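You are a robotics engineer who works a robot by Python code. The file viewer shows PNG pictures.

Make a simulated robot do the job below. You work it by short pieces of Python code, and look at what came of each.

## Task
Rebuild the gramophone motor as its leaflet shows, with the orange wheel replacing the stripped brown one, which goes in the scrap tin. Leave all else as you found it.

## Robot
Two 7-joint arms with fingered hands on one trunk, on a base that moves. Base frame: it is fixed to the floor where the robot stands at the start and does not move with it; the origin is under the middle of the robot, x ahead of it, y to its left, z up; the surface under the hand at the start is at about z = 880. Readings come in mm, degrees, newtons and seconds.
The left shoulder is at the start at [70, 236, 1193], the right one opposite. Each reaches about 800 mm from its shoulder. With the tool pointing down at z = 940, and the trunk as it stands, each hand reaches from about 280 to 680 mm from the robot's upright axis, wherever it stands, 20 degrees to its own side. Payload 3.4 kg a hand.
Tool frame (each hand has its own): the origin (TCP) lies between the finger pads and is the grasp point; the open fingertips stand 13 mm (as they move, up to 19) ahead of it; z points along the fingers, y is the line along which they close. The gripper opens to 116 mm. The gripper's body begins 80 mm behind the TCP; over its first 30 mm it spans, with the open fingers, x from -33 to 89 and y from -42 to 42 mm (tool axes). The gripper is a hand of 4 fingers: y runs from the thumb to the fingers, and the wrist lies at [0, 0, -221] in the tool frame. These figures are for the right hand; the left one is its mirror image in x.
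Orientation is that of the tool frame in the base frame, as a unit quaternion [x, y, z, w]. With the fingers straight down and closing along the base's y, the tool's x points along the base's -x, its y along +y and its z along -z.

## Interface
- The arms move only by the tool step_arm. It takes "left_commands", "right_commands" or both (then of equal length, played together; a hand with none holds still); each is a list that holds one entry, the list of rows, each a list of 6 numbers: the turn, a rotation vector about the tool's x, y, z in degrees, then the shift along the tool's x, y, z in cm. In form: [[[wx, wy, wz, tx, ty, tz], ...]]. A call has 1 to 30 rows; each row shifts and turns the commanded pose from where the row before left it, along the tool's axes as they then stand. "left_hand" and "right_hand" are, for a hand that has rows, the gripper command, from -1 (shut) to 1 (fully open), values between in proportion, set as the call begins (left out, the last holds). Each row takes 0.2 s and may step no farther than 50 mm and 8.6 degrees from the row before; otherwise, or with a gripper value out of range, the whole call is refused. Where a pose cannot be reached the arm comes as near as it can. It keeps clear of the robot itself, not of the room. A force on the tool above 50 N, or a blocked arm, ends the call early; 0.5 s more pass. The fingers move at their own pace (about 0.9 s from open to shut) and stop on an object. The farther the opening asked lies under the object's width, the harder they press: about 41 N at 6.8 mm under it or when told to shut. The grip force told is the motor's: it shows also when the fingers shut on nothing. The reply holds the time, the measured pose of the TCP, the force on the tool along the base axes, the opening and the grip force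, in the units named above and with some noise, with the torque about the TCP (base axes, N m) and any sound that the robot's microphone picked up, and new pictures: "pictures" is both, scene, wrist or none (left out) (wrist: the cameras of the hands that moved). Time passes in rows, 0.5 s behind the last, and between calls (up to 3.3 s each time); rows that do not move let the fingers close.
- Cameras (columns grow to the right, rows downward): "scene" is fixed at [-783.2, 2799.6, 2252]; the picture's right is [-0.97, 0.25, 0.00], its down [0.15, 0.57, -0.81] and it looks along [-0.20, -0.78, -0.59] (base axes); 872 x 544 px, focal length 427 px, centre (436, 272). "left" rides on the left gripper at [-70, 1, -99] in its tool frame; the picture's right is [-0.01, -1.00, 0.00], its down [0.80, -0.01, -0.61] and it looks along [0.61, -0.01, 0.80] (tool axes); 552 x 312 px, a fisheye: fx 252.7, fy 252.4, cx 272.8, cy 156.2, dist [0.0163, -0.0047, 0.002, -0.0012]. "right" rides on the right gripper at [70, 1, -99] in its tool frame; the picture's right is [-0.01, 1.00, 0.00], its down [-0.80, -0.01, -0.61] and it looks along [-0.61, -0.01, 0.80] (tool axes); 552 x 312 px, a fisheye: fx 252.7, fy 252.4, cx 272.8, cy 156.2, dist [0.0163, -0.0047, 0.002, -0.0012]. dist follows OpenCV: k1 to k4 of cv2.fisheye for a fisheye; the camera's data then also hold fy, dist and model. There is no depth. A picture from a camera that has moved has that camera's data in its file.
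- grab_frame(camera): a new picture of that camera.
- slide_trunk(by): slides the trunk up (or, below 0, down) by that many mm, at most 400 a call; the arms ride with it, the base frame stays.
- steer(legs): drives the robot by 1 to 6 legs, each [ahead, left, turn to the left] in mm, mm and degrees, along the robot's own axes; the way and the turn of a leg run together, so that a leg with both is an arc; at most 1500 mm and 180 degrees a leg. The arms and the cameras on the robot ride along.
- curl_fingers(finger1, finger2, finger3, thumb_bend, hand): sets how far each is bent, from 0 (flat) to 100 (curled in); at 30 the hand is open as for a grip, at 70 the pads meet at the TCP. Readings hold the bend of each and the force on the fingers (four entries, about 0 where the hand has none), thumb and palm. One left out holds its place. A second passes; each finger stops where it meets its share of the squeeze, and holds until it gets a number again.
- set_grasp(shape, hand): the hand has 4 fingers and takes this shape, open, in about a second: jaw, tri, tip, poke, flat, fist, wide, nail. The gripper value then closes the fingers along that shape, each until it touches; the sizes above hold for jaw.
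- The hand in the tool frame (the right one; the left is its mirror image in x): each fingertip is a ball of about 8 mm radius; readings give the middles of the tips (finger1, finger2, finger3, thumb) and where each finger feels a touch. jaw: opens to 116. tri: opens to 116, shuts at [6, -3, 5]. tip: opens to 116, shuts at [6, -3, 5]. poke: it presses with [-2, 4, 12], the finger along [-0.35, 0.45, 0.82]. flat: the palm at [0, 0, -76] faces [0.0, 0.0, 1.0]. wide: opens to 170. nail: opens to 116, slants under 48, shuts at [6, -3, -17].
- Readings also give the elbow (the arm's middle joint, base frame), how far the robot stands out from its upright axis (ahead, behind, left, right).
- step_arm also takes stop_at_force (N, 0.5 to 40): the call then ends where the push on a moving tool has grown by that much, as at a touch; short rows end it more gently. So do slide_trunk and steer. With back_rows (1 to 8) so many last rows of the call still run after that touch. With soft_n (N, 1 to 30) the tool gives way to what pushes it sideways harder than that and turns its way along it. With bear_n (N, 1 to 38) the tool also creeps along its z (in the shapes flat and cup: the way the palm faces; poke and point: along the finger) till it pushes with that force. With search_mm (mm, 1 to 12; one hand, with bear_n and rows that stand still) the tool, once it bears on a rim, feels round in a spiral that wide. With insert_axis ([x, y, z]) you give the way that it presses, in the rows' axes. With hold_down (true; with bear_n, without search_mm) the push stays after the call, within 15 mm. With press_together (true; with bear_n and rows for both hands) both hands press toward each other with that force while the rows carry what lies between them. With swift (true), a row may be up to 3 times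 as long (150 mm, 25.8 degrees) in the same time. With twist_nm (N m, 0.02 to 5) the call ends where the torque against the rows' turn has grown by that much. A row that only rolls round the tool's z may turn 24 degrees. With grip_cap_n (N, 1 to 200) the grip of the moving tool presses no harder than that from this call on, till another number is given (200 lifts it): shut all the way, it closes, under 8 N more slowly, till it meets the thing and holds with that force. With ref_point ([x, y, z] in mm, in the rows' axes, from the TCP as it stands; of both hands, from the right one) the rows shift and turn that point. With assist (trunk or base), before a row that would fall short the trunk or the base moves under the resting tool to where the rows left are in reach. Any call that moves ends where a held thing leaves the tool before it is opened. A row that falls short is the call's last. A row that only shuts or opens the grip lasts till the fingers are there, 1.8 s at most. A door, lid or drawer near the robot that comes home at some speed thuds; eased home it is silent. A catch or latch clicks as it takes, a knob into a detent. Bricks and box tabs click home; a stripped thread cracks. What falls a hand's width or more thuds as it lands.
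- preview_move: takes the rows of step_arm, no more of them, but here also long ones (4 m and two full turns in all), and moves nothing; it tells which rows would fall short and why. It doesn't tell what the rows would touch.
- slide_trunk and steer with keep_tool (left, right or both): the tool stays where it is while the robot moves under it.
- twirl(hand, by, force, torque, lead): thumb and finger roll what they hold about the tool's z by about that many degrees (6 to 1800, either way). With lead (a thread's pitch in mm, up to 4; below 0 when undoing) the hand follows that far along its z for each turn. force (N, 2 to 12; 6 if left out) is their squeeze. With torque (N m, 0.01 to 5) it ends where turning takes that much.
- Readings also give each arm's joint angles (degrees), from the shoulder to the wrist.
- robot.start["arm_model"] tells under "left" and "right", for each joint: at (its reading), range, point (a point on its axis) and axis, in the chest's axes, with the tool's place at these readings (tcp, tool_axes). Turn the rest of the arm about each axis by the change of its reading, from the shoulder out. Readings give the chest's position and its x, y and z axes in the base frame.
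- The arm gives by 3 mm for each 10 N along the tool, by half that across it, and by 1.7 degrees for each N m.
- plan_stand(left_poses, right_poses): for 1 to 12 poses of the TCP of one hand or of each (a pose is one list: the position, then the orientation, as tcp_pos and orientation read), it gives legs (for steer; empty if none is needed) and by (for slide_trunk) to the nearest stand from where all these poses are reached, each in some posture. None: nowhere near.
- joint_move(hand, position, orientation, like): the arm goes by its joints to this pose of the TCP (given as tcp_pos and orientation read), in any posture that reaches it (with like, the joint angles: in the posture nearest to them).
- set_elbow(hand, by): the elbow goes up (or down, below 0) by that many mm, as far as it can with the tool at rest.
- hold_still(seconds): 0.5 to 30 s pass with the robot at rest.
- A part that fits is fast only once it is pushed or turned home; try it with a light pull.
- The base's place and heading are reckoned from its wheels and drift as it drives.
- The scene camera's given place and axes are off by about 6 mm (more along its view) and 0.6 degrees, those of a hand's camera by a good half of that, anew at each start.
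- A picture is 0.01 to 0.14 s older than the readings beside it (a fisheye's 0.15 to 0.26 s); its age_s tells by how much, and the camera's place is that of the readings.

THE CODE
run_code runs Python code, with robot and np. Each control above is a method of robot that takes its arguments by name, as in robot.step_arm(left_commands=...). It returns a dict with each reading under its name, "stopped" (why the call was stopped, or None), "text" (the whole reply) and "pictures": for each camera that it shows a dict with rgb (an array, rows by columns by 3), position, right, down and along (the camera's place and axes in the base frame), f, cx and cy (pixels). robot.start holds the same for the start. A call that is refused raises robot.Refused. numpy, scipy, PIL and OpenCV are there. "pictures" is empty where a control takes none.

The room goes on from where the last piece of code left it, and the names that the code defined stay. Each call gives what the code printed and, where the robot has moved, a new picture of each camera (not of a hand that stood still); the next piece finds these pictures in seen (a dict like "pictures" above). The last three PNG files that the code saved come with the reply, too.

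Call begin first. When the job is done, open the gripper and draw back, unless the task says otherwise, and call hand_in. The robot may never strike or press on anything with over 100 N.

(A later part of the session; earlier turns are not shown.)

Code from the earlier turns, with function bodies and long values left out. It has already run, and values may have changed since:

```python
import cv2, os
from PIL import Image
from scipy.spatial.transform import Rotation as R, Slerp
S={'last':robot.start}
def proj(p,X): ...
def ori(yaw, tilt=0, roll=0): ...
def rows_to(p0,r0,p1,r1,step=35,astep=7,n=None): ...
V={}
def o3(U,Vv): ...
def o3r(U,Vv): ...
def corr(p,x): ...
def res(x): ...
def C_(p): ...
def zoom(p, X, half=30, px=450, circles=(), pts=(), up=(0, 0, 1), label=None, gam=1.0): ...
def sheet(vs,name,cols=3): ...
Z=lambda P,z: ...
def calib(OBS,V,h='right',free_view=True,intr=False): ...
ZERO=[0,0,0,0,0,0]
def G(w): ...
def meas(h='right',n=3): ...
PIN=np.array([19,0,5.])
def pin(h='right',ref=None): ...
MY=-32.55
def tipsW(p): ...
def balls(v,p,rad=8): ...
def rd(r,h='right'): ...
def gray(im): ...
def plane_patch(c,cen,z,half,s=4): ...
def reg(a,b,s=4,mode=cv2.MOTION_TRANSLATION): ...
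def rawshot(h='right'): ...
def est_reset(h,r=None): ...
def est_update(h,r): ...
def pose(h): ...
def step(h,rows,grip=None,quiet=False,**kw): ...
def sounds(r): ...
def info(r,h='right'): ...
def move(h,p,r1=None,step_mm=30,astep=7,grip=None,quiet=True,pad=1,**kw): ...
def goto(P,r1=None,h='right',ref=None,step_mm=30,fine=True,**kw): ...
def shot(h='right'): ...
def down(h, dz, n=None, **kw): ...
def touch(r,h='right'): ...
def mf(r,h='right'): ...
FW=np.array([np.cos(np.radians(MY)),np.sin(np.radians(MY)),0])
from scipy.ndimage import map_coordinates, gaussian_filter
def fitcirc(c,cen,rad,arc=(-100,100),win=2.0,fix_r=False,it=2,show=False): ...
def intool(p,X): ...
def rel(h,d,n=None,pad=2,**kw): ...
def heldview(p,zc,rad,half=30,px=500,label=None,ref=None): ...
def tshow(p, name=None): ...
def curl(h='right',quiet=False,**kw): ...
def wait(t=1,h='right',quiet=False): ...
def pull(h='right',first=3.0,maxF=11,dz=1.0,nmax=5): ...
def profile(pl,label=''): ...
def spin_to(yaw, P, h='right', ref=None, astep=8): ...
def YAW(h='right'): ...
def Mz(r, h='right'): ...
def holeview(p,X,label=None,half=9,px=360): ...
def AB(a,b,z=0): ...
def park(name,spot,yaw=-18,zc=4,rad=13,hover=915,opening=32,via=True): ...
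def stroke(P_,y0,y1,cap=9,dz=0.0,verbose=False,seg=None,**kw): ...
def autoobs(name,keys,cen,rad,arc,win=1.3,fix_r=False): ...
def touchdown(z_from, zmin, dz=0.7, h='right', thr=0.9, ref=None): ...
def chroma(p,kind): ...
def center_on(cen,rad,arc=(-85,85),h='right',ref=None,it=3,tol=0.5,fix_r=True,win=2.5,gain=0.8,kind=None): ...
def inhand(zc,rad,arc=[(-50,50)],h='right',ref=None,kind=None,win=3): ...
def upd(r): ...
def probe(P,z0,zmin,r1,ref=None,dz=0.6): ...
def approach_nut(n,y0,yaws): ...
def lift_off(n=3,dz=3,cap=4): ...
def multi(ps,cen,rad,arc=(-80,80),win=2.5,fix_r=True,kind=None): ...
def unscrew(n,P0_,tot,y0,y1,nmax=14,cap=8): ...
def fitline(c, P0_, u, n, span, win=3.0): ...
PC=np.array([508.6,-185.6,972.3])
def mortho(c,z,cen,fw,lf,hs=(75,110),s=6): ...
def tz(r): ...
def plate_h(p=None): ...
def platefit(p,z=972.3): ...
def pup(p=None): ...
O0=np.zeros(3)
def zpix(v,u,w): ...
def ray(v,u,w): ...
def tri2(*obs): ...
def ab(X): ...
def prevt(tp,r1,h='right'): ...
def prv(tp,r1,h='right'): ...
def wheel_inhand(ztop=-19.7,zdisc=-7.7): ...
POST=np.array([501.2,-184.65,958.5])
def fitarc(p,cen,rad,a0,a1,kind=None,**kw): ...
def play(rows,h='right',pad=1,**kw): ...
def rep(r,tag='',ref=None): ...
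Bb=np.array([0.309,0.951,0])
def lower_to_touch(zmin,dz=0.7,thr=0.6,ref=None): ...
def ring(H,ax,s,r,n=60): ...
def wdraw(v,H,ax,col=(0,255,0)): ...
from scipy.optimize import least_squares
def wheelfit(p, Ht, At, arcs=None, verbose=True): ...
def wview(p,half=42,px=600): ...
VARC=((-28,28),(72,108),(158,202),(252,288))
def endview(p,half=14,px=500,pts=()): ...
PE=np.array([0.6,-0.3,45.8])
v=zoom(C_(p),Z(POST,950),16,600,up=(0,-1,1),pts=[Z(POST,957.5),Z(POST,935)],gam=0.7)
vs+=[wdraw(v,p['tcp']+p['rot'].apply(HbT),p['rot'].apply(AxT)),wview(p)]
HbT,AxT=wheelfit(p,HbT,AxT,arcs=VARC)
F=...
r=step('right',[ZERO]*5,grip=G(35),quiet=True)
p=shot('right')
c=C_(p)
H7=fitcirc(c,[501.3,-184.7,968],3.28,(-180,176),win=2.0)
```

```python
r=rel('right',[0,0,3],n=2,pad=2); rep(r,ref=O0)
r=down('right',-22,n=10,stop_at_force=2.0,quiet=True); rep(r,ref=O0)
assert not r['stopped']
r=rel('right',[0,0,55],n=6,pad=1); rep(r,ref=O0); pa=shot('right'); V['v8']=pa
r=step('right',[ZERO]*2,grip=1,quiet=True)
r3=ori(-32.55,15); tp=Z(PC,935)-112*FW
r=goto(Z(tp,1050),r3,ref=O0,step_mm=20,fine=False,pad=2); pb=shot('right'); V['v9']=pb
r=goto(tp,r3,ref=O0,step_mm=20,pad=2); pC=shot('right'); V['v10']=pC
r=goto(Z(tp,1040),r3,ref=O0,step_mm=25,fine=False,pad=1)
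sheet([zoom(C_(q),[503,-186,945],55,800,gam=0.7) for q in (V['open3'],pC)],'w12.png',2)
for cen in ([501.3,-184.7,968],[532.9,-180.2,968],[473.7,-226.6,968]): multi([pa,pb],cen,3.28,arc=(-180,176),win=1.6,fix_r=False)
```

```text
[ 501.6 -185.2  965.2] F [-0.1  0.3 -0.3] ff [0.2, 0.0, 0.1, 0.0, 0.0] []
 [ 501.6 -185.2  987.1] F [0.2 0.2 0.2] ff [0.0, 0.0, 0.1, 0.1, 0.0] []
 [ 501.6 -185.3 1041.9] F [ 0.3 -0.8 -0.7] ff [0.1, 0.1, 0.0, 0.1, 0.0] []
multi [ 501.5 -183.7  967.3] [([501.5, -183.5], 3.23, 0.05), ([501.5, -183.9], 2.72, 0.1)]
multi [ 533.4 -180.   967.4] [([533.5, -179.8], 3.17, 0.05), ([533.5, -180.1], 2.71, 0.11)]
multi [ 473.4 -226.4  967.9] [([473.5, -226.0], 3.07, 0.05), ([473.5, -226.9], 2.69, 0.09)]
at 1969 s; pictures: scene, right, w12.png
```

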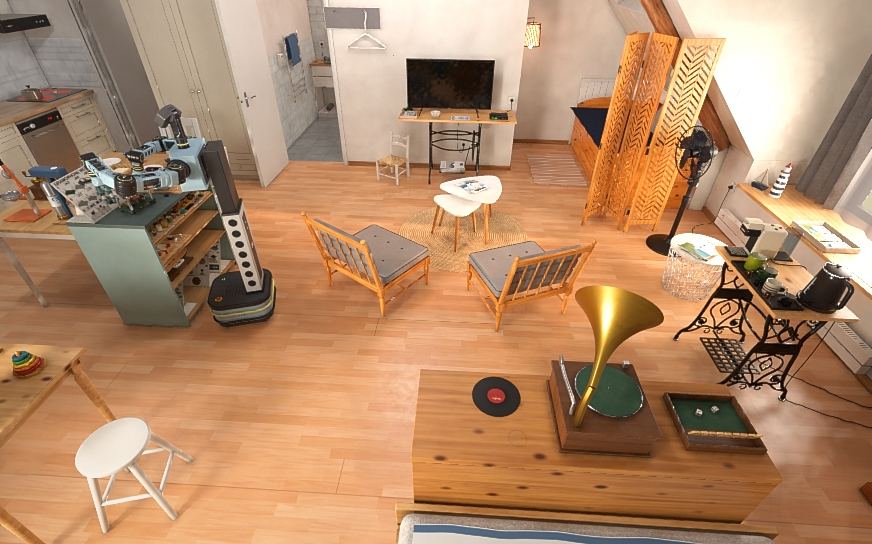

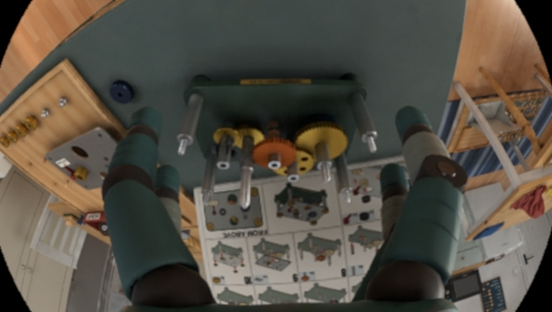

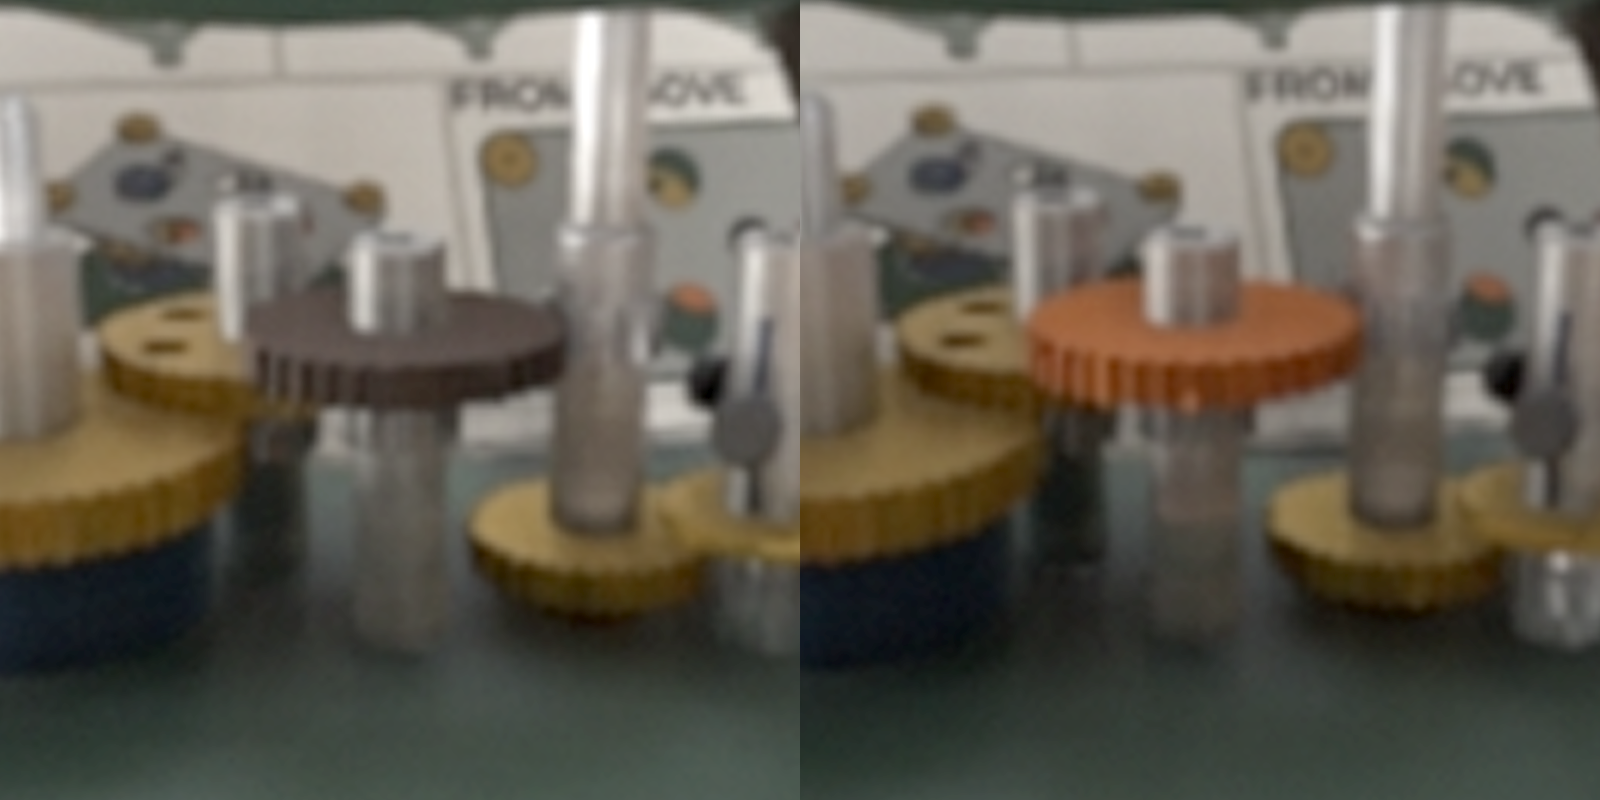

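```python
PM=dict(F=[-34.5,8.3,0,17],B=[36.1,4.0,0,15],AR=[-4.3,48.0,0,5],BU=[3.0,-30.8,15.7,12],BO=[3.0,-30.8,15.7,5],PW=[26.6,44.2,11.2,7.5],
        hFR=[-47.9,-83,0,3.6],hBR=[47.9,-83,0,3.6],hFL=[-47.9,83,0,3.6],hBL=[47.9,83,0,3.6])
RS0=R.from_euler('z',MY,degrees=True); PS0=Z(PC,972.3)
def edge_search(c,X,N,win,step=0.08,sm=4):
    o=np.arange(-win,win+.01,step); Q=X[:,None,:]+N[:,None,:]*o[None,:,None]
    uv=proj(c,Q.reshape(-1,3)).reshape(len(X),len(o),2); img=c['rgb'].astype(np.float32)
    ins=(uv[...,0]>3).all(1)&(uv[...,0]<548).all(1)&(uv[...,1]>2).all(1)&(uv[...,1]<309).all(1)
    pr=np.stack([map_coordinates(img[...,ch],[uv[...,1],uv[...,0]],order=3,mode='nearest') for ch in range(3)],-1)
    pr=gaussian_filter(pr,(0.6,sm,0),mode='nearest'); g=np.linalg.norm(np.gradient(pr,axis=1),axis=-1); j=g.argmax(1)
    return Q[np.arange(len(X)),j],ins&(j>1)&(j<len(o)-2)&(g.max(1)>0.25)
def plate_feats(cam,grip):
    fs=[]
    def circ(k,a0,a1,da):
        x,y,z,r_=PM[k]; to=np.degrees(np.arctan2(cam[1]-y,cam[0]-x)); t=np.radians(to+np.arange(a0,a1+.1,da)); N=np.c_[np.cos(t),np.sin(t),0*t]
        fs.append((k,np.array([x,y,z])+r_*N,N))
    def line(k,p0,p1,n,N):
        fs.append((k,np.linspace(p0,p1,n),np.tile(np.array(N,float),(n,1))))
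    if grip:
        line('E-',[-60,28,0],[-60,66,0],20,[-1,0,0]); line('E+',[60,28,0],[60,66,0],20,[1,0,0]); line('S',[-22,-95,0],[-12,-95,0],4,[0,-1,0]); line('S',[18,-95,0],[28,-95,0],4,[0,-1,0])
        circ('AR',-110,110,10); circ('F',-25,75,6); circ('PW',-80,80,10); circ('BO',-180,170,20)
    else:
        line('E-',[-60,-75,0],[-60,75,0],40,[-1,0,0]); line('E+',[60,-75,0],[60,75,0],40,[1,0,0]); line('S',[-40,-95,0],[40,-95,0],16,[0,-1,0])
        circ('AR',-110,110,15); circ('F',-100,100,6); circ('B',-100,100,6); circ('BU',110,250,10)
    return fs
def platepose(p,P0_,R0_,grip=True,wins=(3.0,1.6,1.0),level=False,verbose=True,tag=''):
    c=C_(p); P_=np.array(P0_,float); R_=R0_; cam=c['position']
    for win in wins:
        fs=plate_feats(R_.inv().apply(cam-P_),grip); obs=[]
        for k,X,N in fs:
            w=min(win,1.8) if k in('BO','PW') else (win*2 if k=='S' else win)
            Q,ok=edge_search(c,P_+R_.apply(X),R_.apply(N),w); obs.append((k,X[ok],N[ok],Q[ok]-cam))
        def f(x,full=False):
            Rn=R_*R.from_rotvec(x[3:]/100); Pn=P_+x[:3]; cm=Rn.inv().apply(cam-Pn); out=[]
            for k,X,N,rays in obs:
                if not len(X): out.append(np.zeros(0)); continue
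                d=Rn.inv().apply(rays); Y=cm+d*((X[:,2]-cm[2])/d[:,2])[:,None]
                e=np.linalg.norm(Y[:,:2]-PM[k][:2],axis=1)-PM[k][3] if k in PM else ((Y-X)*N).sum(1)
                out.append(e*(0.3 if k=='S' else 1))
            if full: return Pn,Rn,{o[0]:(len(e),round(float(np.median(e)),2)) for o,e in zip(obs,out) if len(e)}
            return np.r_[np.concatenate(out),(Rn.apply([0,0,1])[:2]*2000 if level else [])]
        s=least_squares(f,np.zeros(6),loss='cauchy',f_scale=0.2); P_,R_,e=f(s.x,True)
    if verbose: print(tag,'plate',np.round(P_,2).tolist(),'yaw,pitch,roll',np.round(R_.as_euler('ZYX',degrees=True),2).tolist(),e if verbose==2 else '')
    return P_,R_
def pdraw(p,P_,R_,grip=True,s=2):
    c=C_(p); im=np.ascontiguousarray(np.array(Image.fromarray(p['rgb']).resize((552*s,312*s),Image.LANCZOS)))
    for k,X,N in plate_feats(R_.inv().apply(c['position']-P_),grip):
        for u in proj(c,P_+R_.apply(X)): cv2.circle(im,(int((u[0]+.5)*s*8-4),int((u[1]+.5)*s*8-4)),9,(0,255,0),-1,cv2.LINE_AA,3)
    return im
for k in ('pl0','pl2h','plgrip'): platepose(V[k],PS0,RS0,grip=False,verbose=2,tag=k)
for k in ('pl2in','pl2grip'): P_,R_=platepose(V[k],PS0,RS0,verbose=2,tag=k)
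Image.fromarray(pdraw(V['pl2grip'],P_,R_)).save('x1.png')
```

```text
pl0 plate [509.34, -186.28, 973.07] yaw,pitch,roll [-32.43, 0.56, 0.11] {'E-': (39, 0.02), 'E+': (39, 0.04), 'S': (16, 0.1), 'AR': (15, -0.45), 'F': (34, -0.13), 'B': (34, -0.04), 'BU': (15, -0.36)}
pl2h plate [508.83, -184.95, 973.32] yaw,pitch,roll [-32.61, 0.47, -0.18] {'E-': (29, 0.03), 'E+': (29, 0.04), 'S': (16, 0.03), 'F': (34, -0.12), 'B': (34, 0.05), 'BU': (13, 0.02)}
plgrip plate [508.72, -185.64, 973.01] yaw,pitch,roll [-32.44, 0.41, -0.01] {'E-': (39, 0.01), 'E+': (40, 0.03), 'S': (16, 0.05), 'AR': (15, -0.04), 'F': (34, -0.12), 'B': (34, 0.12), 'BU': (13, 0.02)}
pl2in plate [509.35, -184.94, 973.22] yaw,pitch,roll [-32.7, 0.46, -0.07] {'E-': (20, 0.03), 'E+': (20, 0.01), 'S': (4, 0.05), 'AR': (23, -0.01), 'F': (17, 0.01), 'PW': (17, -0.76), 'BO': (18, -0.23)}
pl2grip plate [509.04, -185.47, 973.06] yaw,pitch,roll [-32.24, 0.47, -0.13] {'E-': (20, 0.04), 'E+': (20, -0.02), 'S': (4, 0.12), 'AR': (23, -0.05), 'F': (17, 0.06), 'PW': (15, -0.53), 'BO': (17, 0.0)}
at 1969 s; pictures: x1.png
```

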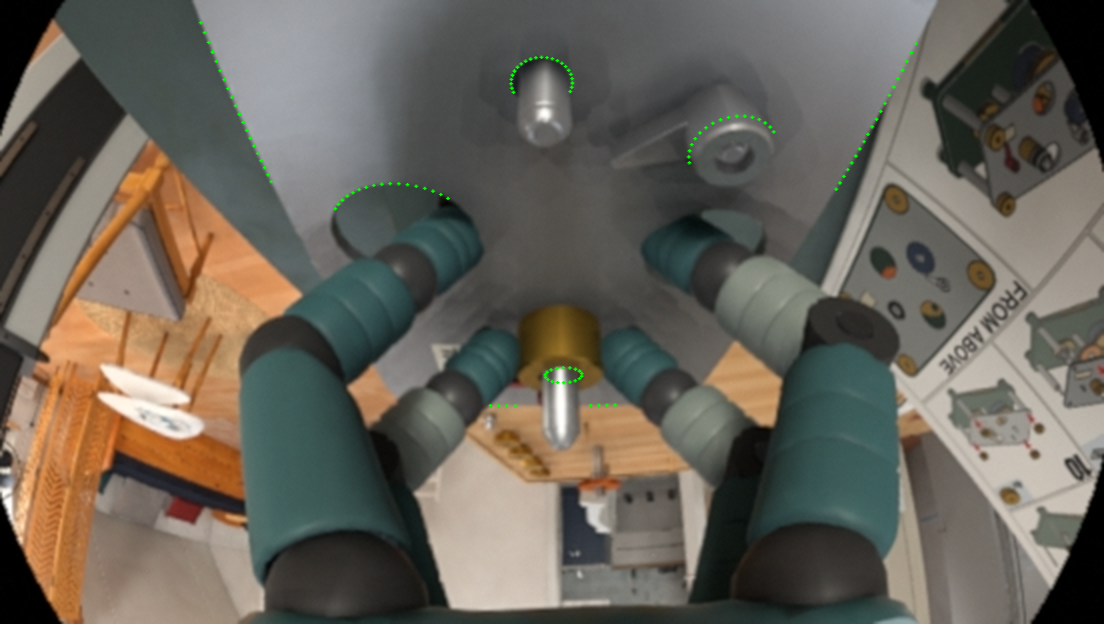

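```python
PM['PW'][3]=7.0
def rel_plate(p,P_,R_): return p['rot'].inv().apply(P_-p['tcp']),p['rot'].inv()*R_
q=V['pl2grip']; Pt,Rt=rel_plate(q,P_,R_); Pt0,Rt0=Pt,Rt
def drift(Pt,Rt,Pt0,Rt0): return 'shift(FW,LF,up) %s rot(FW,LF,up) %s'%(np.round(Rt0.inv().apply(Pt-Pt0),2).tolist(),np.round((Rt0.inv()*Rt).as_rotvec(degrees=True),2).tolist())
for k in ('pl2l','pl2l20','pl2up','plpark0','plpark1','plpark2','plpark3'):
    q=V[k]; P_,R_=platepose(q,q['tcp']+q['rot'].apply(Pt),q['rot']*Rt,wins=(4,3,1.6,1.0),tag=k,verbose=2); Pt,Rt=rel_plate(q,P_,R_); print('    ',drift(Pt,Rt,Pt0,Rt0))
PP,RP=platepose(V['plpark4'],P_,R_,grip=False,verbose=2,tag='parked')
for k in ('drop1','drop4'): platepose(V[k],PP,RP,grip=False,verbose=2,tag=k)
```

```text
pl2l plate [510.34, -186.18, 979.8] yaw,pitch,roll [-32.11, -0.62, 1.01] {'E-': (20, 0.06), 'E+': (20, 0.04), 'S': (4, -0.08), 'AR': (23, -0.36), 'F': (17, 0.22), 'PW': (17, 0.07), 'BO': (18, 0.03)}
     shift(FW,LF,up) [0.3, -0.11, 1.39] rot(FW,LF,up) [1.04, -1.13, -0.03]
pl2l20 plate [508.98, -185.93, 996.1] yaw,pitch,roll [-31.96, -0.7, 0.98] {'E-': (20, -0.03), 'E+': (15, 0.01), 'S': (4, -0.36), 'AR': (23, 0.09), 'F': (17, -0.06), 'PW': (17, -0.15), 'BO': (18, 0.23)}
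     shift(FW,LF,up) [-0.42, -0.52, 1.44] rot(FW,LF,up) [1.1, -1.22, 0.14]
pl2up plate [509.19, -186.87, 1040.57] yaw,pitch,roll [-30.83, -0.83, 1.82] {'E-': (20, 0.02), 'E+': (18, -0.13), 'S': (4, -0.37), 'AR': (23, -0.16), 'F': (17, 0.15), 'PW': (17, -0.05), 'BO': (18, 0.44)}
     shift(FW,LF,up) [-0.77, -1.08, 1.46] rot(FW,LF,up) [1.91, -1.34, 1.27]
plpark0 plate [403.23, -483.82, 931.87] yaw,pitch,roll [-15.93, -0.46, 3.08] {'E-': (20, -0.2), 'E+': (20, -0.02), 'S': (4, -0.07), 'AR': (23, 0.06), 'F': (17, -0.11), 'PW': (17, -0.1), 'BO': (17, 0.05)}
     shift(FW,LF,up) [-2.42, -5.07, 0.51] rot(FW,LF,up) [3.62, -1.01, 2.23]
plpark1 plate [404.38, -483.05, 915.2] yaw,pitch,roll [-14.33, -1.47, 3.12] {'E-': (20, 0.03), 'E+': (20, -0.02), 'S': (3, -0.44), 'AR': (23, -0.02), 'F': (17, 0.02), 'PW': (17, -0.57), 'BO': (18, 0.34)}
     shift(FW,LF,up) [-1.12, -4.9, -1.0] rot(FW,LF,up) [3.82, -1.96, 4.0]
plpark2 plate [404.97, -482.91, 911.38] yaw,pitch,roll [-14.28, -0.69, 1.53] {'E-': (20, 0.04), 'E+': (20, -0.03), 'S': (4, -0.02), 'AR': (23, 0.07), 'F': (17, 0.06), 'PW': (17, -0.34), 'BO': (18, 0.4)}
     shift(FW,LF,up) [-1.24, -5.08, -1.05] rot(FW,LF,up) [2.49, -1.27, 3.87]
plpark3 plate [405.18, -483.07, 910.11] yaw,pitch,roll [-15.09, 0.32, -0.15] {'E-': (20, 0.05), 'E+': (20, -0.05), 'S': (4, 0.08), 'AR': (23, 0.05), 'F': (17, 0.06), 'PW': (17, -0.16), 'BO': (18, 0.38)}
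     shift(FW,LF,up) [-1.39, -4.93, -0.58] rot(FW,LF,up) [0.07, -0.33, 3.08]
parked plate [405.26, -482.76, 910.42] yaw,pitch,roll [-14.5, 0.64, -0.3] {'E-': (29, 0.02), 'E+': (25, 0.05), 'S': (16, -0.04), 'F': (34, -0.12), 'B': (34, 0.02), 'BU': (15, 0.03)}
drop1 plate [404.32, -483.0, 912.68] yaw,pitch,roll [-14.57, 1.48, -0.4] {'E-': (40, 0.05), 'E+': (40, -0.04), 'S': (16, 0.07), 'AR': (15, -0.28), 'F': (34, -0.12), 'B': (34, -0.24), 'BU': (15, -0.29)}
drop4 plate [404.28, -482.96, 911.31] yaw,pitch,roll [-14.14, 0.58, 0.47] {'E-': (40, 0.12), 'E+': (40, -0.05), 'S': (16, 0.11), 'AR': (15, -0.23), 'F': (34, -0.13), 'B': (34, -0.19), 'BU': (15, -0.26)}
at 1969 s; pictures: none, as the robot has not moved
```

```python
r=step('right',[ZERO]*2,grip=G(47),grip_cap_n=7,quiet=True)
PSEAT=np.array([509.05,-185.35,973.1]); RSEAT=R.from_euler('ZYX',[-32.45,0.47,-0.08],degrees=True)
TG=19.5
def gripose(P_,yaw,dz=0,off=0.8):
    Rz=R.from_euler('z',yaw,degrees=True); BU=np.array([3.0,-30.8,0]); W=np.array([1.8,6.2,0]); u=(BU-W)/np.linalg.norm(BU-W)
    return P_+Rz.apply(BU+(off-38*np.cos(np.radians(TG)))*u)+[0,0,dz],ori(yaw+np.degrees(np.arctan2(u[1],u[0])),TG)
Pg,Rg=gripose(PP,-14.5,45); print(Pg)
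r=goto([420,-300,1055],ori(-60,10),step_mm=25,fine=False,pad=0)
r=goto(Z(Pg,1000),Rg,step_mm=25,fine=False,pad=0); r=goto(Pg,Rg,step_mm=10,pad=2)
p=shot('right'); PP,RP=platepose(p,PP,RP,grip=False,verbose=2)
Pg,Rg=gripose(PP,RP.as_euler('ZYX',degrees=True)[0],8); r=goto(Pg,Rg,step_mm=8,pad=2); rep(r)
p=shot('right'); PP,RP=platepose(p,PP,RP,grip=False,verbose=2)
Pg,Rg=gripose(PP,RP.as_euler('ZYX',degrees=True)[0],-1.5); r=goto(Pg,Rg,step_mm=3,pad=2); rep(r)
touchdown(pin()[2],PP[2]-7,dz=0.6,thr=0.7)
p=shot('right'); V['pg0']=p; PP,RP=platepose(p,PP,RP,verbose=2); print('pinch in plate frame',RP.inv().apply(p['tcp']+p['rot'].apply(PIN)-PP),'pair 2',RP.inv().apply(p['tcp']+p['rot'].apply([-19,0,5])-PP))
Image.fromarray(pdraw(p,PP,RP)).save('x2.png')
```

```text
[ 408.1 -479.2  955.4]
 plate [404.95, -482.11, 909.85] yaw,pitch,roll [-15.29, 0.59, -0.35] {'E-': (28, 0.02), 'E+': (32, 0.04), 'S': (16, -0.05), 'F': (34, -0.13), 'B': (34, 0.04), 'BU': (15, 0.1)}
 [ 407.9 -478.5  917.7] F [-0.1  0.2  0.2] ff [0.0, 0.0, 0.1, 0.1, 0.0] []
 plate [405.14, -482.2, 909.98] yaw,pitch,roll [-15.38, 0.63, -0.23] {'E-': (33, -0.04), 'E+': (36, -0.03), 'S': (15, 0.13), 'AR': (15, -0.14), 'F': (34, -0.05), 'B': (34, 0.11), 'BU': (15, 0.2)}
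 [ 408.  -478.5  908.4] F [-0.2 -0.1  0.3] ff [0.0, 0.1, 0.0, 0.0, 0.1] []
  touch at [ 408.3 -478.4  905.7] [0.3 0.2 1.3] [0.1, 0.9, 1.3, 0.0, 0.0, 0.0] [None, [-14.4, 33.6, 13.9], [-14.2, -33.7, 14.3], None]
 plate [405.03, -482.09, 910.16] yaw,pitch,roll [-15.48, 0.39, -0.18] {'E-': (20, 0.01), 'E+': (20, -0.04), 'S': (4, 0.09), 'AR': (23, -0.06), 'F': (17, -0.01), 'PW': (17, -0.42), 'BO': (18, 0.52)}
pinch in plate frame [ 1.6  4.4 -3.6] pair 2 [  2.8 -31.5   8.9]
at 1987 s; pictures: scene, right, x2.png
```

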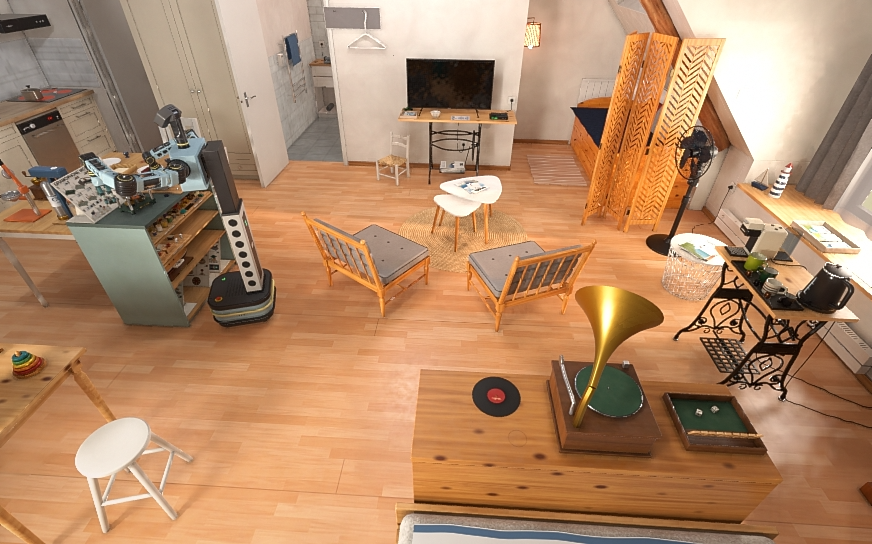

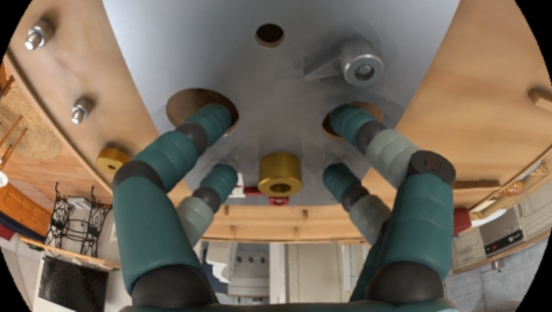

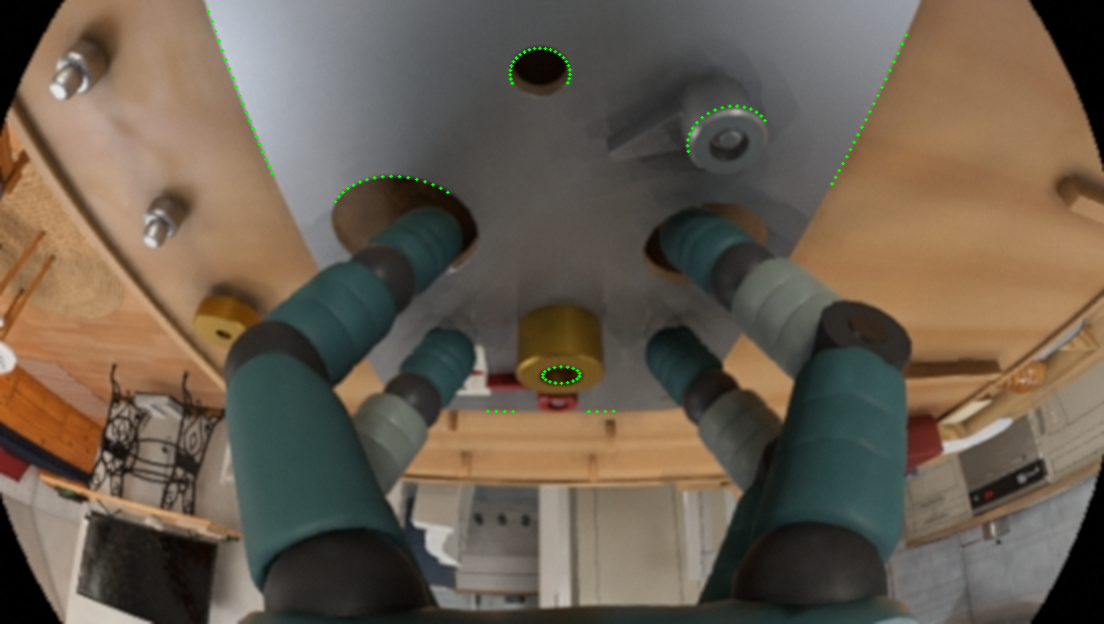

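```python
Pt0,Rt0=rel_plate(p,PP,RP); Pt,Rt=Pt0,Rt0
def track(tag='',r=None):
    global Pt,Rt
    q=shot('right'); P_,R_=platepose(q,q['tcp']+q['rot'].apply(Pt),q['rot']*Rt,wins=(3,1.6,1.0),verbose=False); Pt,Rt=rel_plate(q,P_,R_); L=S['last']
    print(tag,L['clock'],drift(Pt,Rt,Pt0,Rt0),'F',L['right_mean force'],L['right_finger forces'][:5],[t[1] for t in L.get('right_touch',[]) if t]); return q,P_,R_
r=step('right',[ZERO]*6,grip=-1,grip_cap_n=7,quiet=True); track('shut')
r=step('right',[ZERO]*3,grip_cap_n=11,quiet=True); track('11')
r=rel('right',[0,0,6],n=4,pad=1); track('up')
for k in range(4):
    r=rel('right',10*Bb+[0,0,5],n=3,pad=0); r=rel('right',-10*Bb-[0,0,5],n=3,pad=1); q,P_,R_=track('jig')
    if np.linalg.norm((Rt0.inv()*Rt).as_rotvec(degrees=True)[:2])>3: break
print(r['right_touch'],r['right_fingertips'])
Image.fromarray(pdraw(q,P_,R_)).save('x3.png')
```

```text
shut 1989.9 shift(FW,LF,up) [0.1, -0.13, -0.0] rot(FW,LF,up) [-0.01, -0.02, 0.01] F [-0.46, 0.39, 1.84] [6.2, 6.5, 8.8, 0.1, 5.7] [19.0, 12.8, -13.5, -18.2]
11 1991.2 shift(FW,LF,up) [-0.0, -0.17, 0.08] rot(FW,LF,up) [-0.04, -0.02, -0.06] F [-0.16, 0.1, 2.26] [7.6, 7.6, 9.8, 0.0, 6.8] [19.5, 11.8, -13.2, -19.3]
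up 1992.8 shift(FW,LF,up) [-0.26, -0.3, -0.39] rot(FW,LF,up) [-0.5, -0.18, 0.19] F [-0.21, -0.37, -2.84] [9.8, 9.2, 10.0, 0.1, 9.1] [19.0, 11.9, -12.2, -18.9]
jig 1995.4 shift(FW,LF,up) [-0.21, -0.29, -0.41] rot(FW,LF,up) [-0.48, -0.12, 0.23] F [0.36, 0.13, -2.82] [9.7, 9.1, 10.1, 0.1, 9.3] [19.0, 11.6, -11.3, -18.7]
jig 1998.1 shift(FW,LF,up) [-0.25, -0.31, -0.41] rot(FW,LF,up) [-0.53, -0.11, 0.2] F [0.01, -0.22, -2.74] [9.7, 9.2, 10.1, 0.1, 9.3] [19.2, 12.4, -12.2, -19.4]
jig 2000.7 shift(FW,LF,up) [-0.24, -0.14, -0.31] rot(FW,LF,up) [-0.47, -0.19, 0.57] F [-0.16, 0.3, -2.93] [10.6, 8.7, 9.8, 0.1, 10.1] [19.0, 11.6, -11.4, -19.0]
jig 2003.6 shift(FW,LF,up) [-0.22, -0.09, -0.25] rot(FW,LF,up) [-0.49, -0.22, 0.71] F [-0.35, -0.16, -2.71] [10.9, 8.8, 9.8, 0.0, 10.3] [19.4, 11.7, -11.9, -19.1]
[[19.5, 19.5, 4.1], [-19.4, 12.6, 3.4], [-18.0, -11.2, 4.6], [17.9, -19.5, 4.0]] [[18.6, 23.5, 3.5], [-19.2, 17.2, 4.2], [-19.2, -16.9, 3.7], [19.1, -24.9, 3.7]]
at 2004 s; pictures: scene, right, x3.png
```

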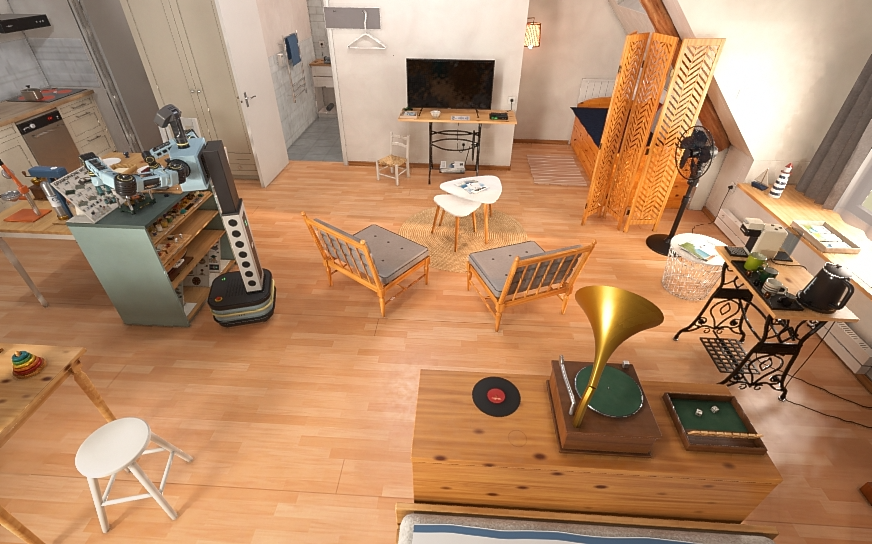

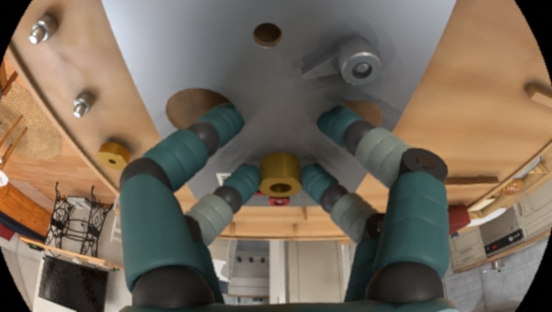

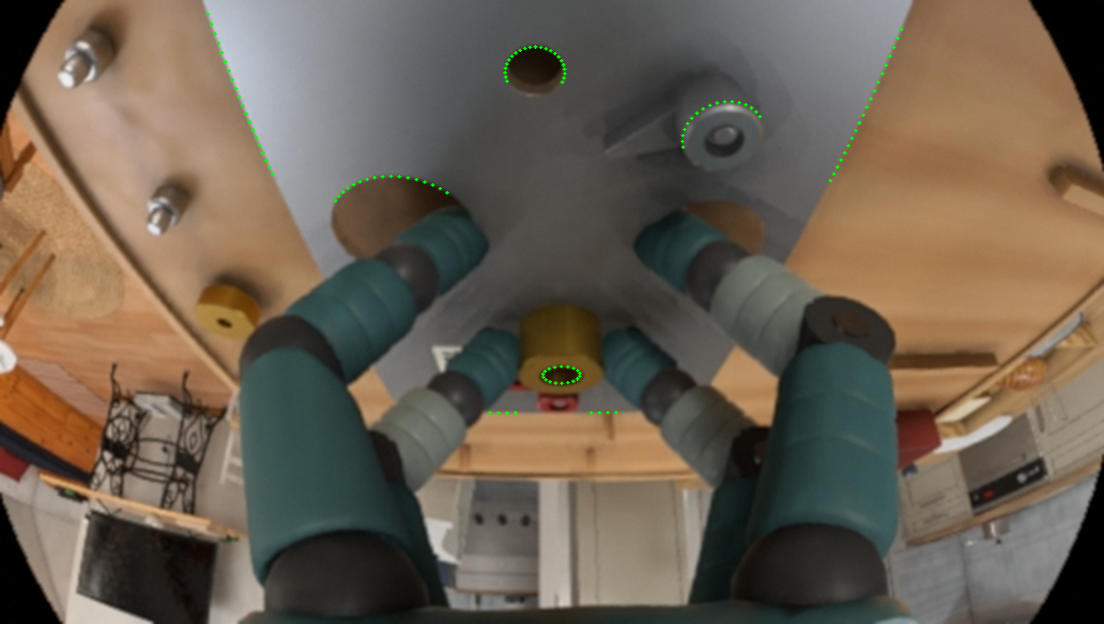

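```python
from scipy.spatial.transform import Slerp
def smooth(p1,r1=None,vmax=14,h='right',pad=1,**kw):
    p0,r0=pose(h); r1=r0 if r1 is None else r1; p1=np.array(p1,float)
    L=max(np.linalg.norm(p1-p0)/vmax,np.degrees((r0.inv()*r1).magnitude())/4); n=int(np.ceil(L*1.57))+1
    sl=Slerp([0,1],R.concatenate([r0,r1])); rows=[]; pc,rc=p0,r0
    for i in range(1,n+1):
        s=(1-np.cos(np.pi*i/n))/2; pi,ri=p0+(p1-p0)*s,sl(s); rows+=rows_to(pc,rc,pi,ri,n=1); pc,rc=pi,ri
    return play(rows,h,pad=pad,**kw)
def hand_for(Pw,Rw): rh=Rw*Rt.inv(); return Pw-rh.apply(Pt),rh
r=smooth(pose('right')[0]+[0,0,118]); track('high')
r=smooth(*hand_for(PSEAT+[0,0,60],RSEAT),vmax=18); q,P_,R_=track('over'); print(P_-PSEAT,(RSEAT.inv()*R_).as_rotvec(degrees=True))
r=smooth(*hand_for(PSEAT+[0,0,44],RSEAT),vmax=5,pad=2); q,P_,R_=track('low'); print(P_-PSEAT,(RSEAT.inv()*R_).as_rotvec(degrees=True)); V['pg1']=q
Image.fromarray(pdraw(q,P_,R_)).save('x4.png')
```

```text
high 2008.0 shift(FW,LF,up) [-0.63, 0.02, 0.58] rot(FW,LF,up) [-0.79, 0.49, 0.64] F [0.25, 0.32, -3.26] [10.6, 9.5, 9.9, 0.0, 10.7] [19.2, 12.3, -12.1, -18.3]
over 2015.3 shift(FW,LF,up) [-0.17, -0.34, -0.42] rot(FW,LF,up) [-0.67, -0.22, 1.31] F [0.2, -0.22, -2.55] [10.3, 9.3, 9.4, 0.0, 10.7] [19.2, 12.5, -12.1, -18.7]
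[ 0.2 -0.1 57.7] [-0.2 -0.8  0.7]
low 2017.5 shift(FW,LF,up) [-0.24, -0.38, -0.46] rot(FW,LF,up) [-0.64, -0.2, 1.23] F [0.45, -0.01, -2.78] [10.3, 9.3, 9.4, 0.0, 10.6] [18.7, 11.8, -12.4, -19.0]
[-0.5 -0.8 43.2] [ 0.  -0.   0.1]
at 2018 s; pictures: scene, right, x4.png
```

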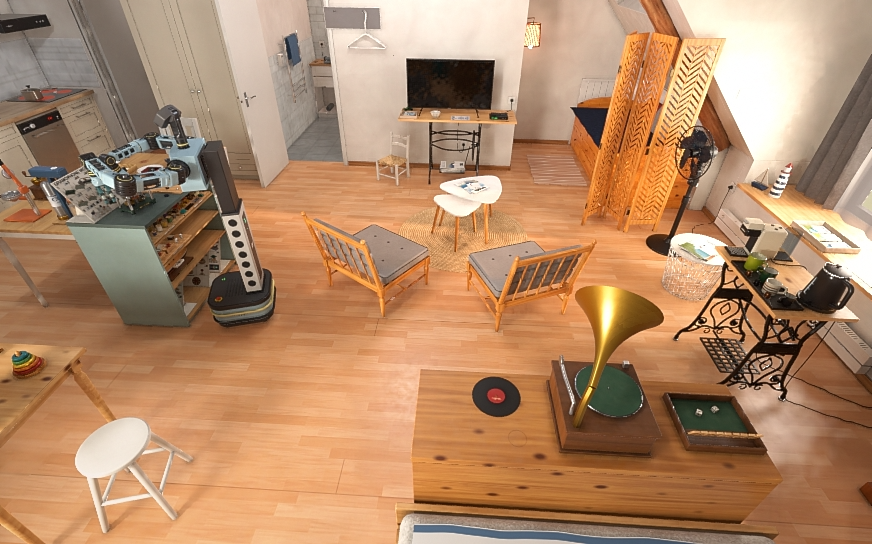

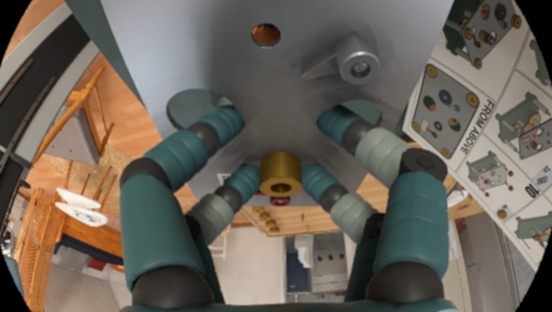

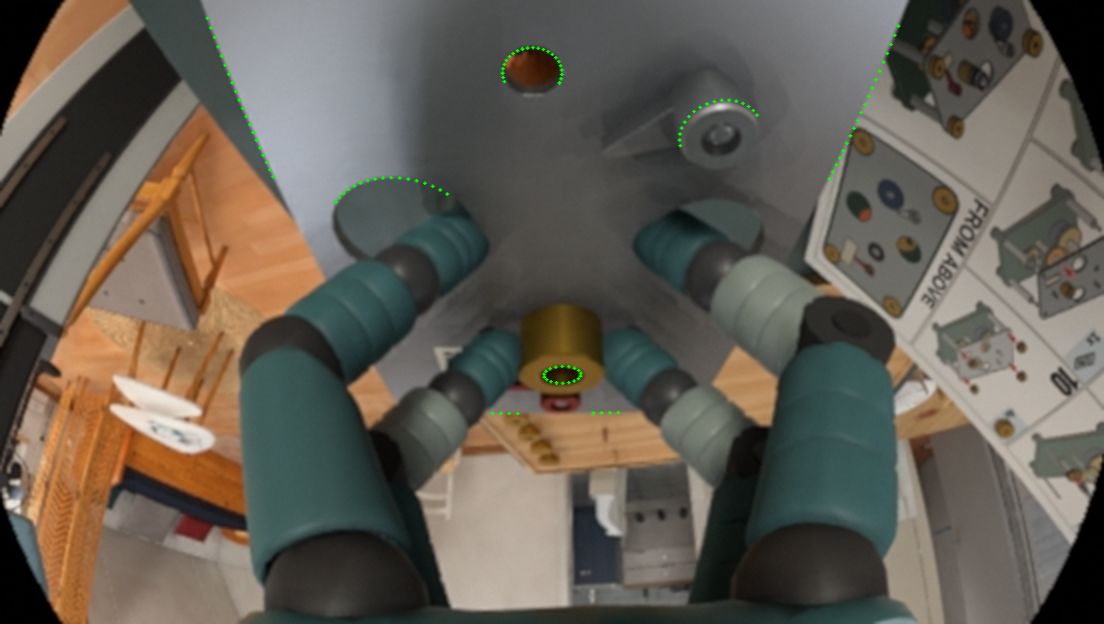

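```python
def plate_z(): p0,r0=pose('right'); return (p0+r0.apply(Pt)-PSEAT)
r=rel('right',[0.35,0.5,-3],n=2,pad=2); F=mf(r); ok=True
def descend(zto,dz):
    global F
    while plate_z()[2]>zto:
        lat=np.where(np.abs(F[:2])>0.7,F[:2]*0.22,0)
        r=rel('right',[lat[0],lat[1],-dz],n=1,pad=2); F=mf(r); print(plate_z(),F,r['right_moment'])
        if F[2]>-1.2 or np.linalg.norm(F[:2])>4: return False
    return True
ok=descend(33,1.5) and descend(22,3)
q,P_,R_=track('mid'); print(P_-PSEAT,(RSEAT.inv()*R_).as_rotvec(degrees=True)); V['pg2']=q
Image.fromarray(pdraw(q,P_,R_)).save('x5.png')
```

```text
[ 0.2  0.8 39.2] [-0.   0.1 -2.9] [0.0, 0.05, 0.01]
[ 0.2  0.8 37.7] [-0.3  0.3 -2.9] [-0.06, 0.0, -0.02]
[ 0.4  0.6 35.8] [ 0.4 -0.1 -3.1] [-0.02, 0.0, 0.0]
[ 0.4  0.6 34.3] [ 0.1 -0.3 -2.4] [-0.01, 0.01, -0.04]
[ 0.4  0.6 32.8] [ 0.1  0.1 -2.8] [0.02, 0.04, 0.02]
[ 0.4  0.6 29.8] [-0.2  0.2 -3.3] [0.0, 0.01, 0.0]
[ 0.4  0.6 26.8] [-0.1  0.3 -3.3] [0.0, -0.02, -0.03]
[ 0.4  0.6 23.8] [-0.1 -0.5 -2.7] [-0.05, 0.03, 0.02]
[ 0.4  0.6 20.8] [-0.  -0.3 -2.5] [-0.04, -0.02, -0.03]
mid 2025.2 shift(FW,LF,up) [-0.13, -0.16, -0.73] rot(FW,LF,up) [-0.02, -0.1, 0.93] F [-0.04, -0.32, -2.55] [10.1, 10.5, 10.2, 0.0, 10.5] [19.6, 12.3, -12.2, -18.6]
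[ 1.   1.4 20.1] [ 0.7  0.  -0.2]
at 2025 s; pictures: scene, right, x5.png
```

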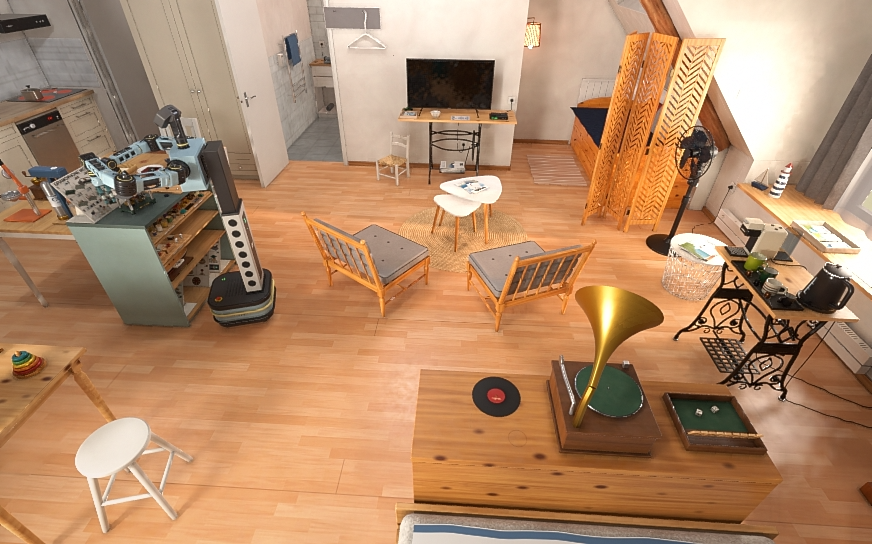

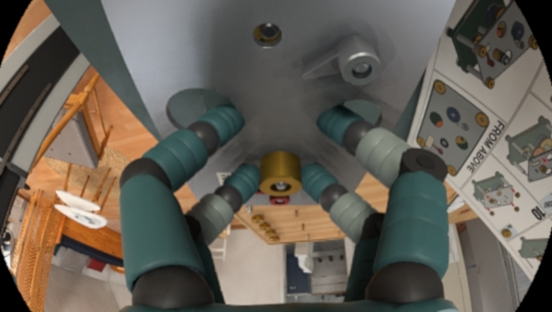

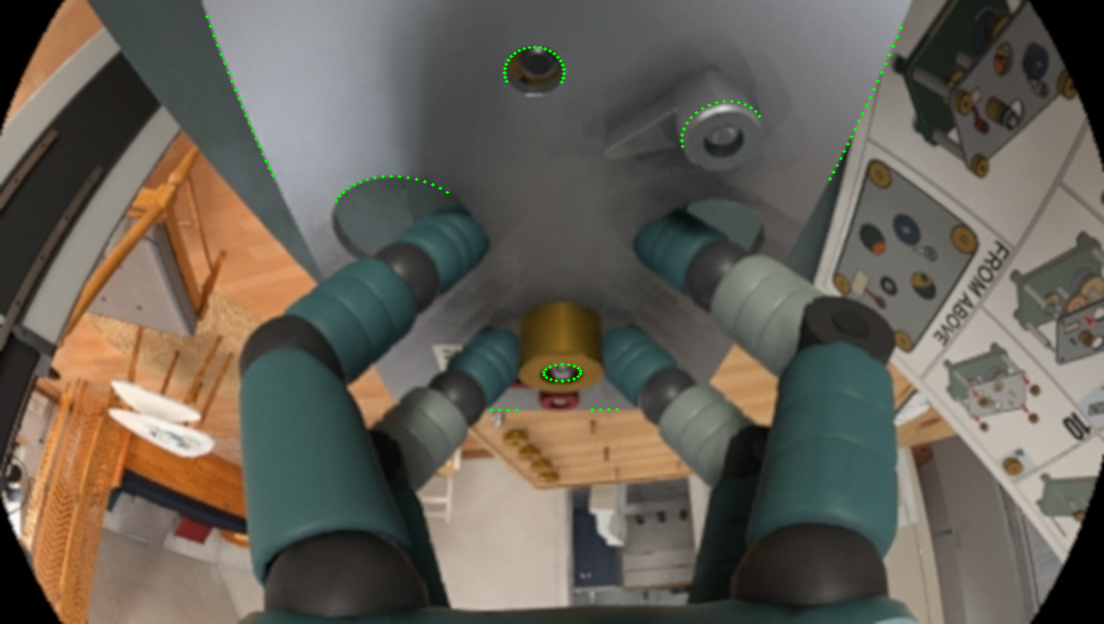

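```python
r=rel('right',[-0.5,-0.7,-1],n=1,pad=2); F=mf(r)
ok=descend(10,1.2) and descend(3,2.2) and descend(-3,1.0)
q,P_,R_=track('end'); print(ok,P_-PSEAT,(RSEAT.inv()*R_).as_rotvec(degrees=True)); V['pg3']=q
Image.fromarray(pdraw(q,P_,R_)).save('x6.png')
```

```text
[ 0.1  0.  18.4] [ 0.3 -0.2 -3.1] [0.0, 0.02, 0.01]
[ 0.1  0.  17.2] [ 0.2 -0.3 -3.1] [-0.05, -0.01, -0.01]
[ 0.1  0.  16. ] [ 0.1 -0.2 -2.6] [0.01, 0.0, 0.02]
[ 0.1  0.3 14.8] [ 0.3 -0.3 -2.8] [-0.03, -0.01, 0.0]
[ 0.1  0.3 13.6] [ 0.5 -0.8 -2.3] [-0.01, 0.01, -0.01]
[ 0.1  0.1 12.4] [ 0.7 -0.7 -2.6] [0.0, 0.01, -0.02]
[ 0.2 -0.1 11.2] [-0.2 -0.1 -2.6] [-0.04, 0.03, 0.0]
[ 0.2 -0.1 10. ] [-0.1  0.  -2.8] [-0.03, 0.03, -0.02]
[ 0.2 -0.1  8.8] [ 0.2 -0.1 -3. ] [-0.03, 0.0, 0.0]
[ 0.2 -0.1  6.6] [ 0.4 -0.2 -2.9] [0.0, -0.04, -0.04]
[ 0.2 -0.1  4.4] [-0.1  0.1 -2.7] [-0.02, -0.02, -0.01]
[ 0.2 -0.1  2.2] [ 0.2 -0.  -2.6] [0.02, 0.0, 0.02]
[ 0.2 -0.1  1.2] [ 0.1 -0.1 -2.8] [0.01, 0.01, 0.05]
[ 0.2 -0.1  0.2] [ 0.3 -0.4 -2.9] [-0.03, 0.05, 0.04]
[ 0.2 -0.1 -0.8] [ 1.2 -1.6  0.9] [-0.05, 0.06, 0.01]
end 2037.7 shift(FW,LF,up) [-0.08, -0.31, -0.43] rot(FW,LF,up) [-1.03, -0.26, 0.75] F [2.14, -1.56, 1.2] [10.9, 11.2, 11.5, 0.0, 9.5] [19.8, 12.2, -12.6, -19.5]
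False [-0.5  0.   0.9] [-0.4 -0.1 -0.3]
at 2038 s; pictures: scene, right, x6.png
```

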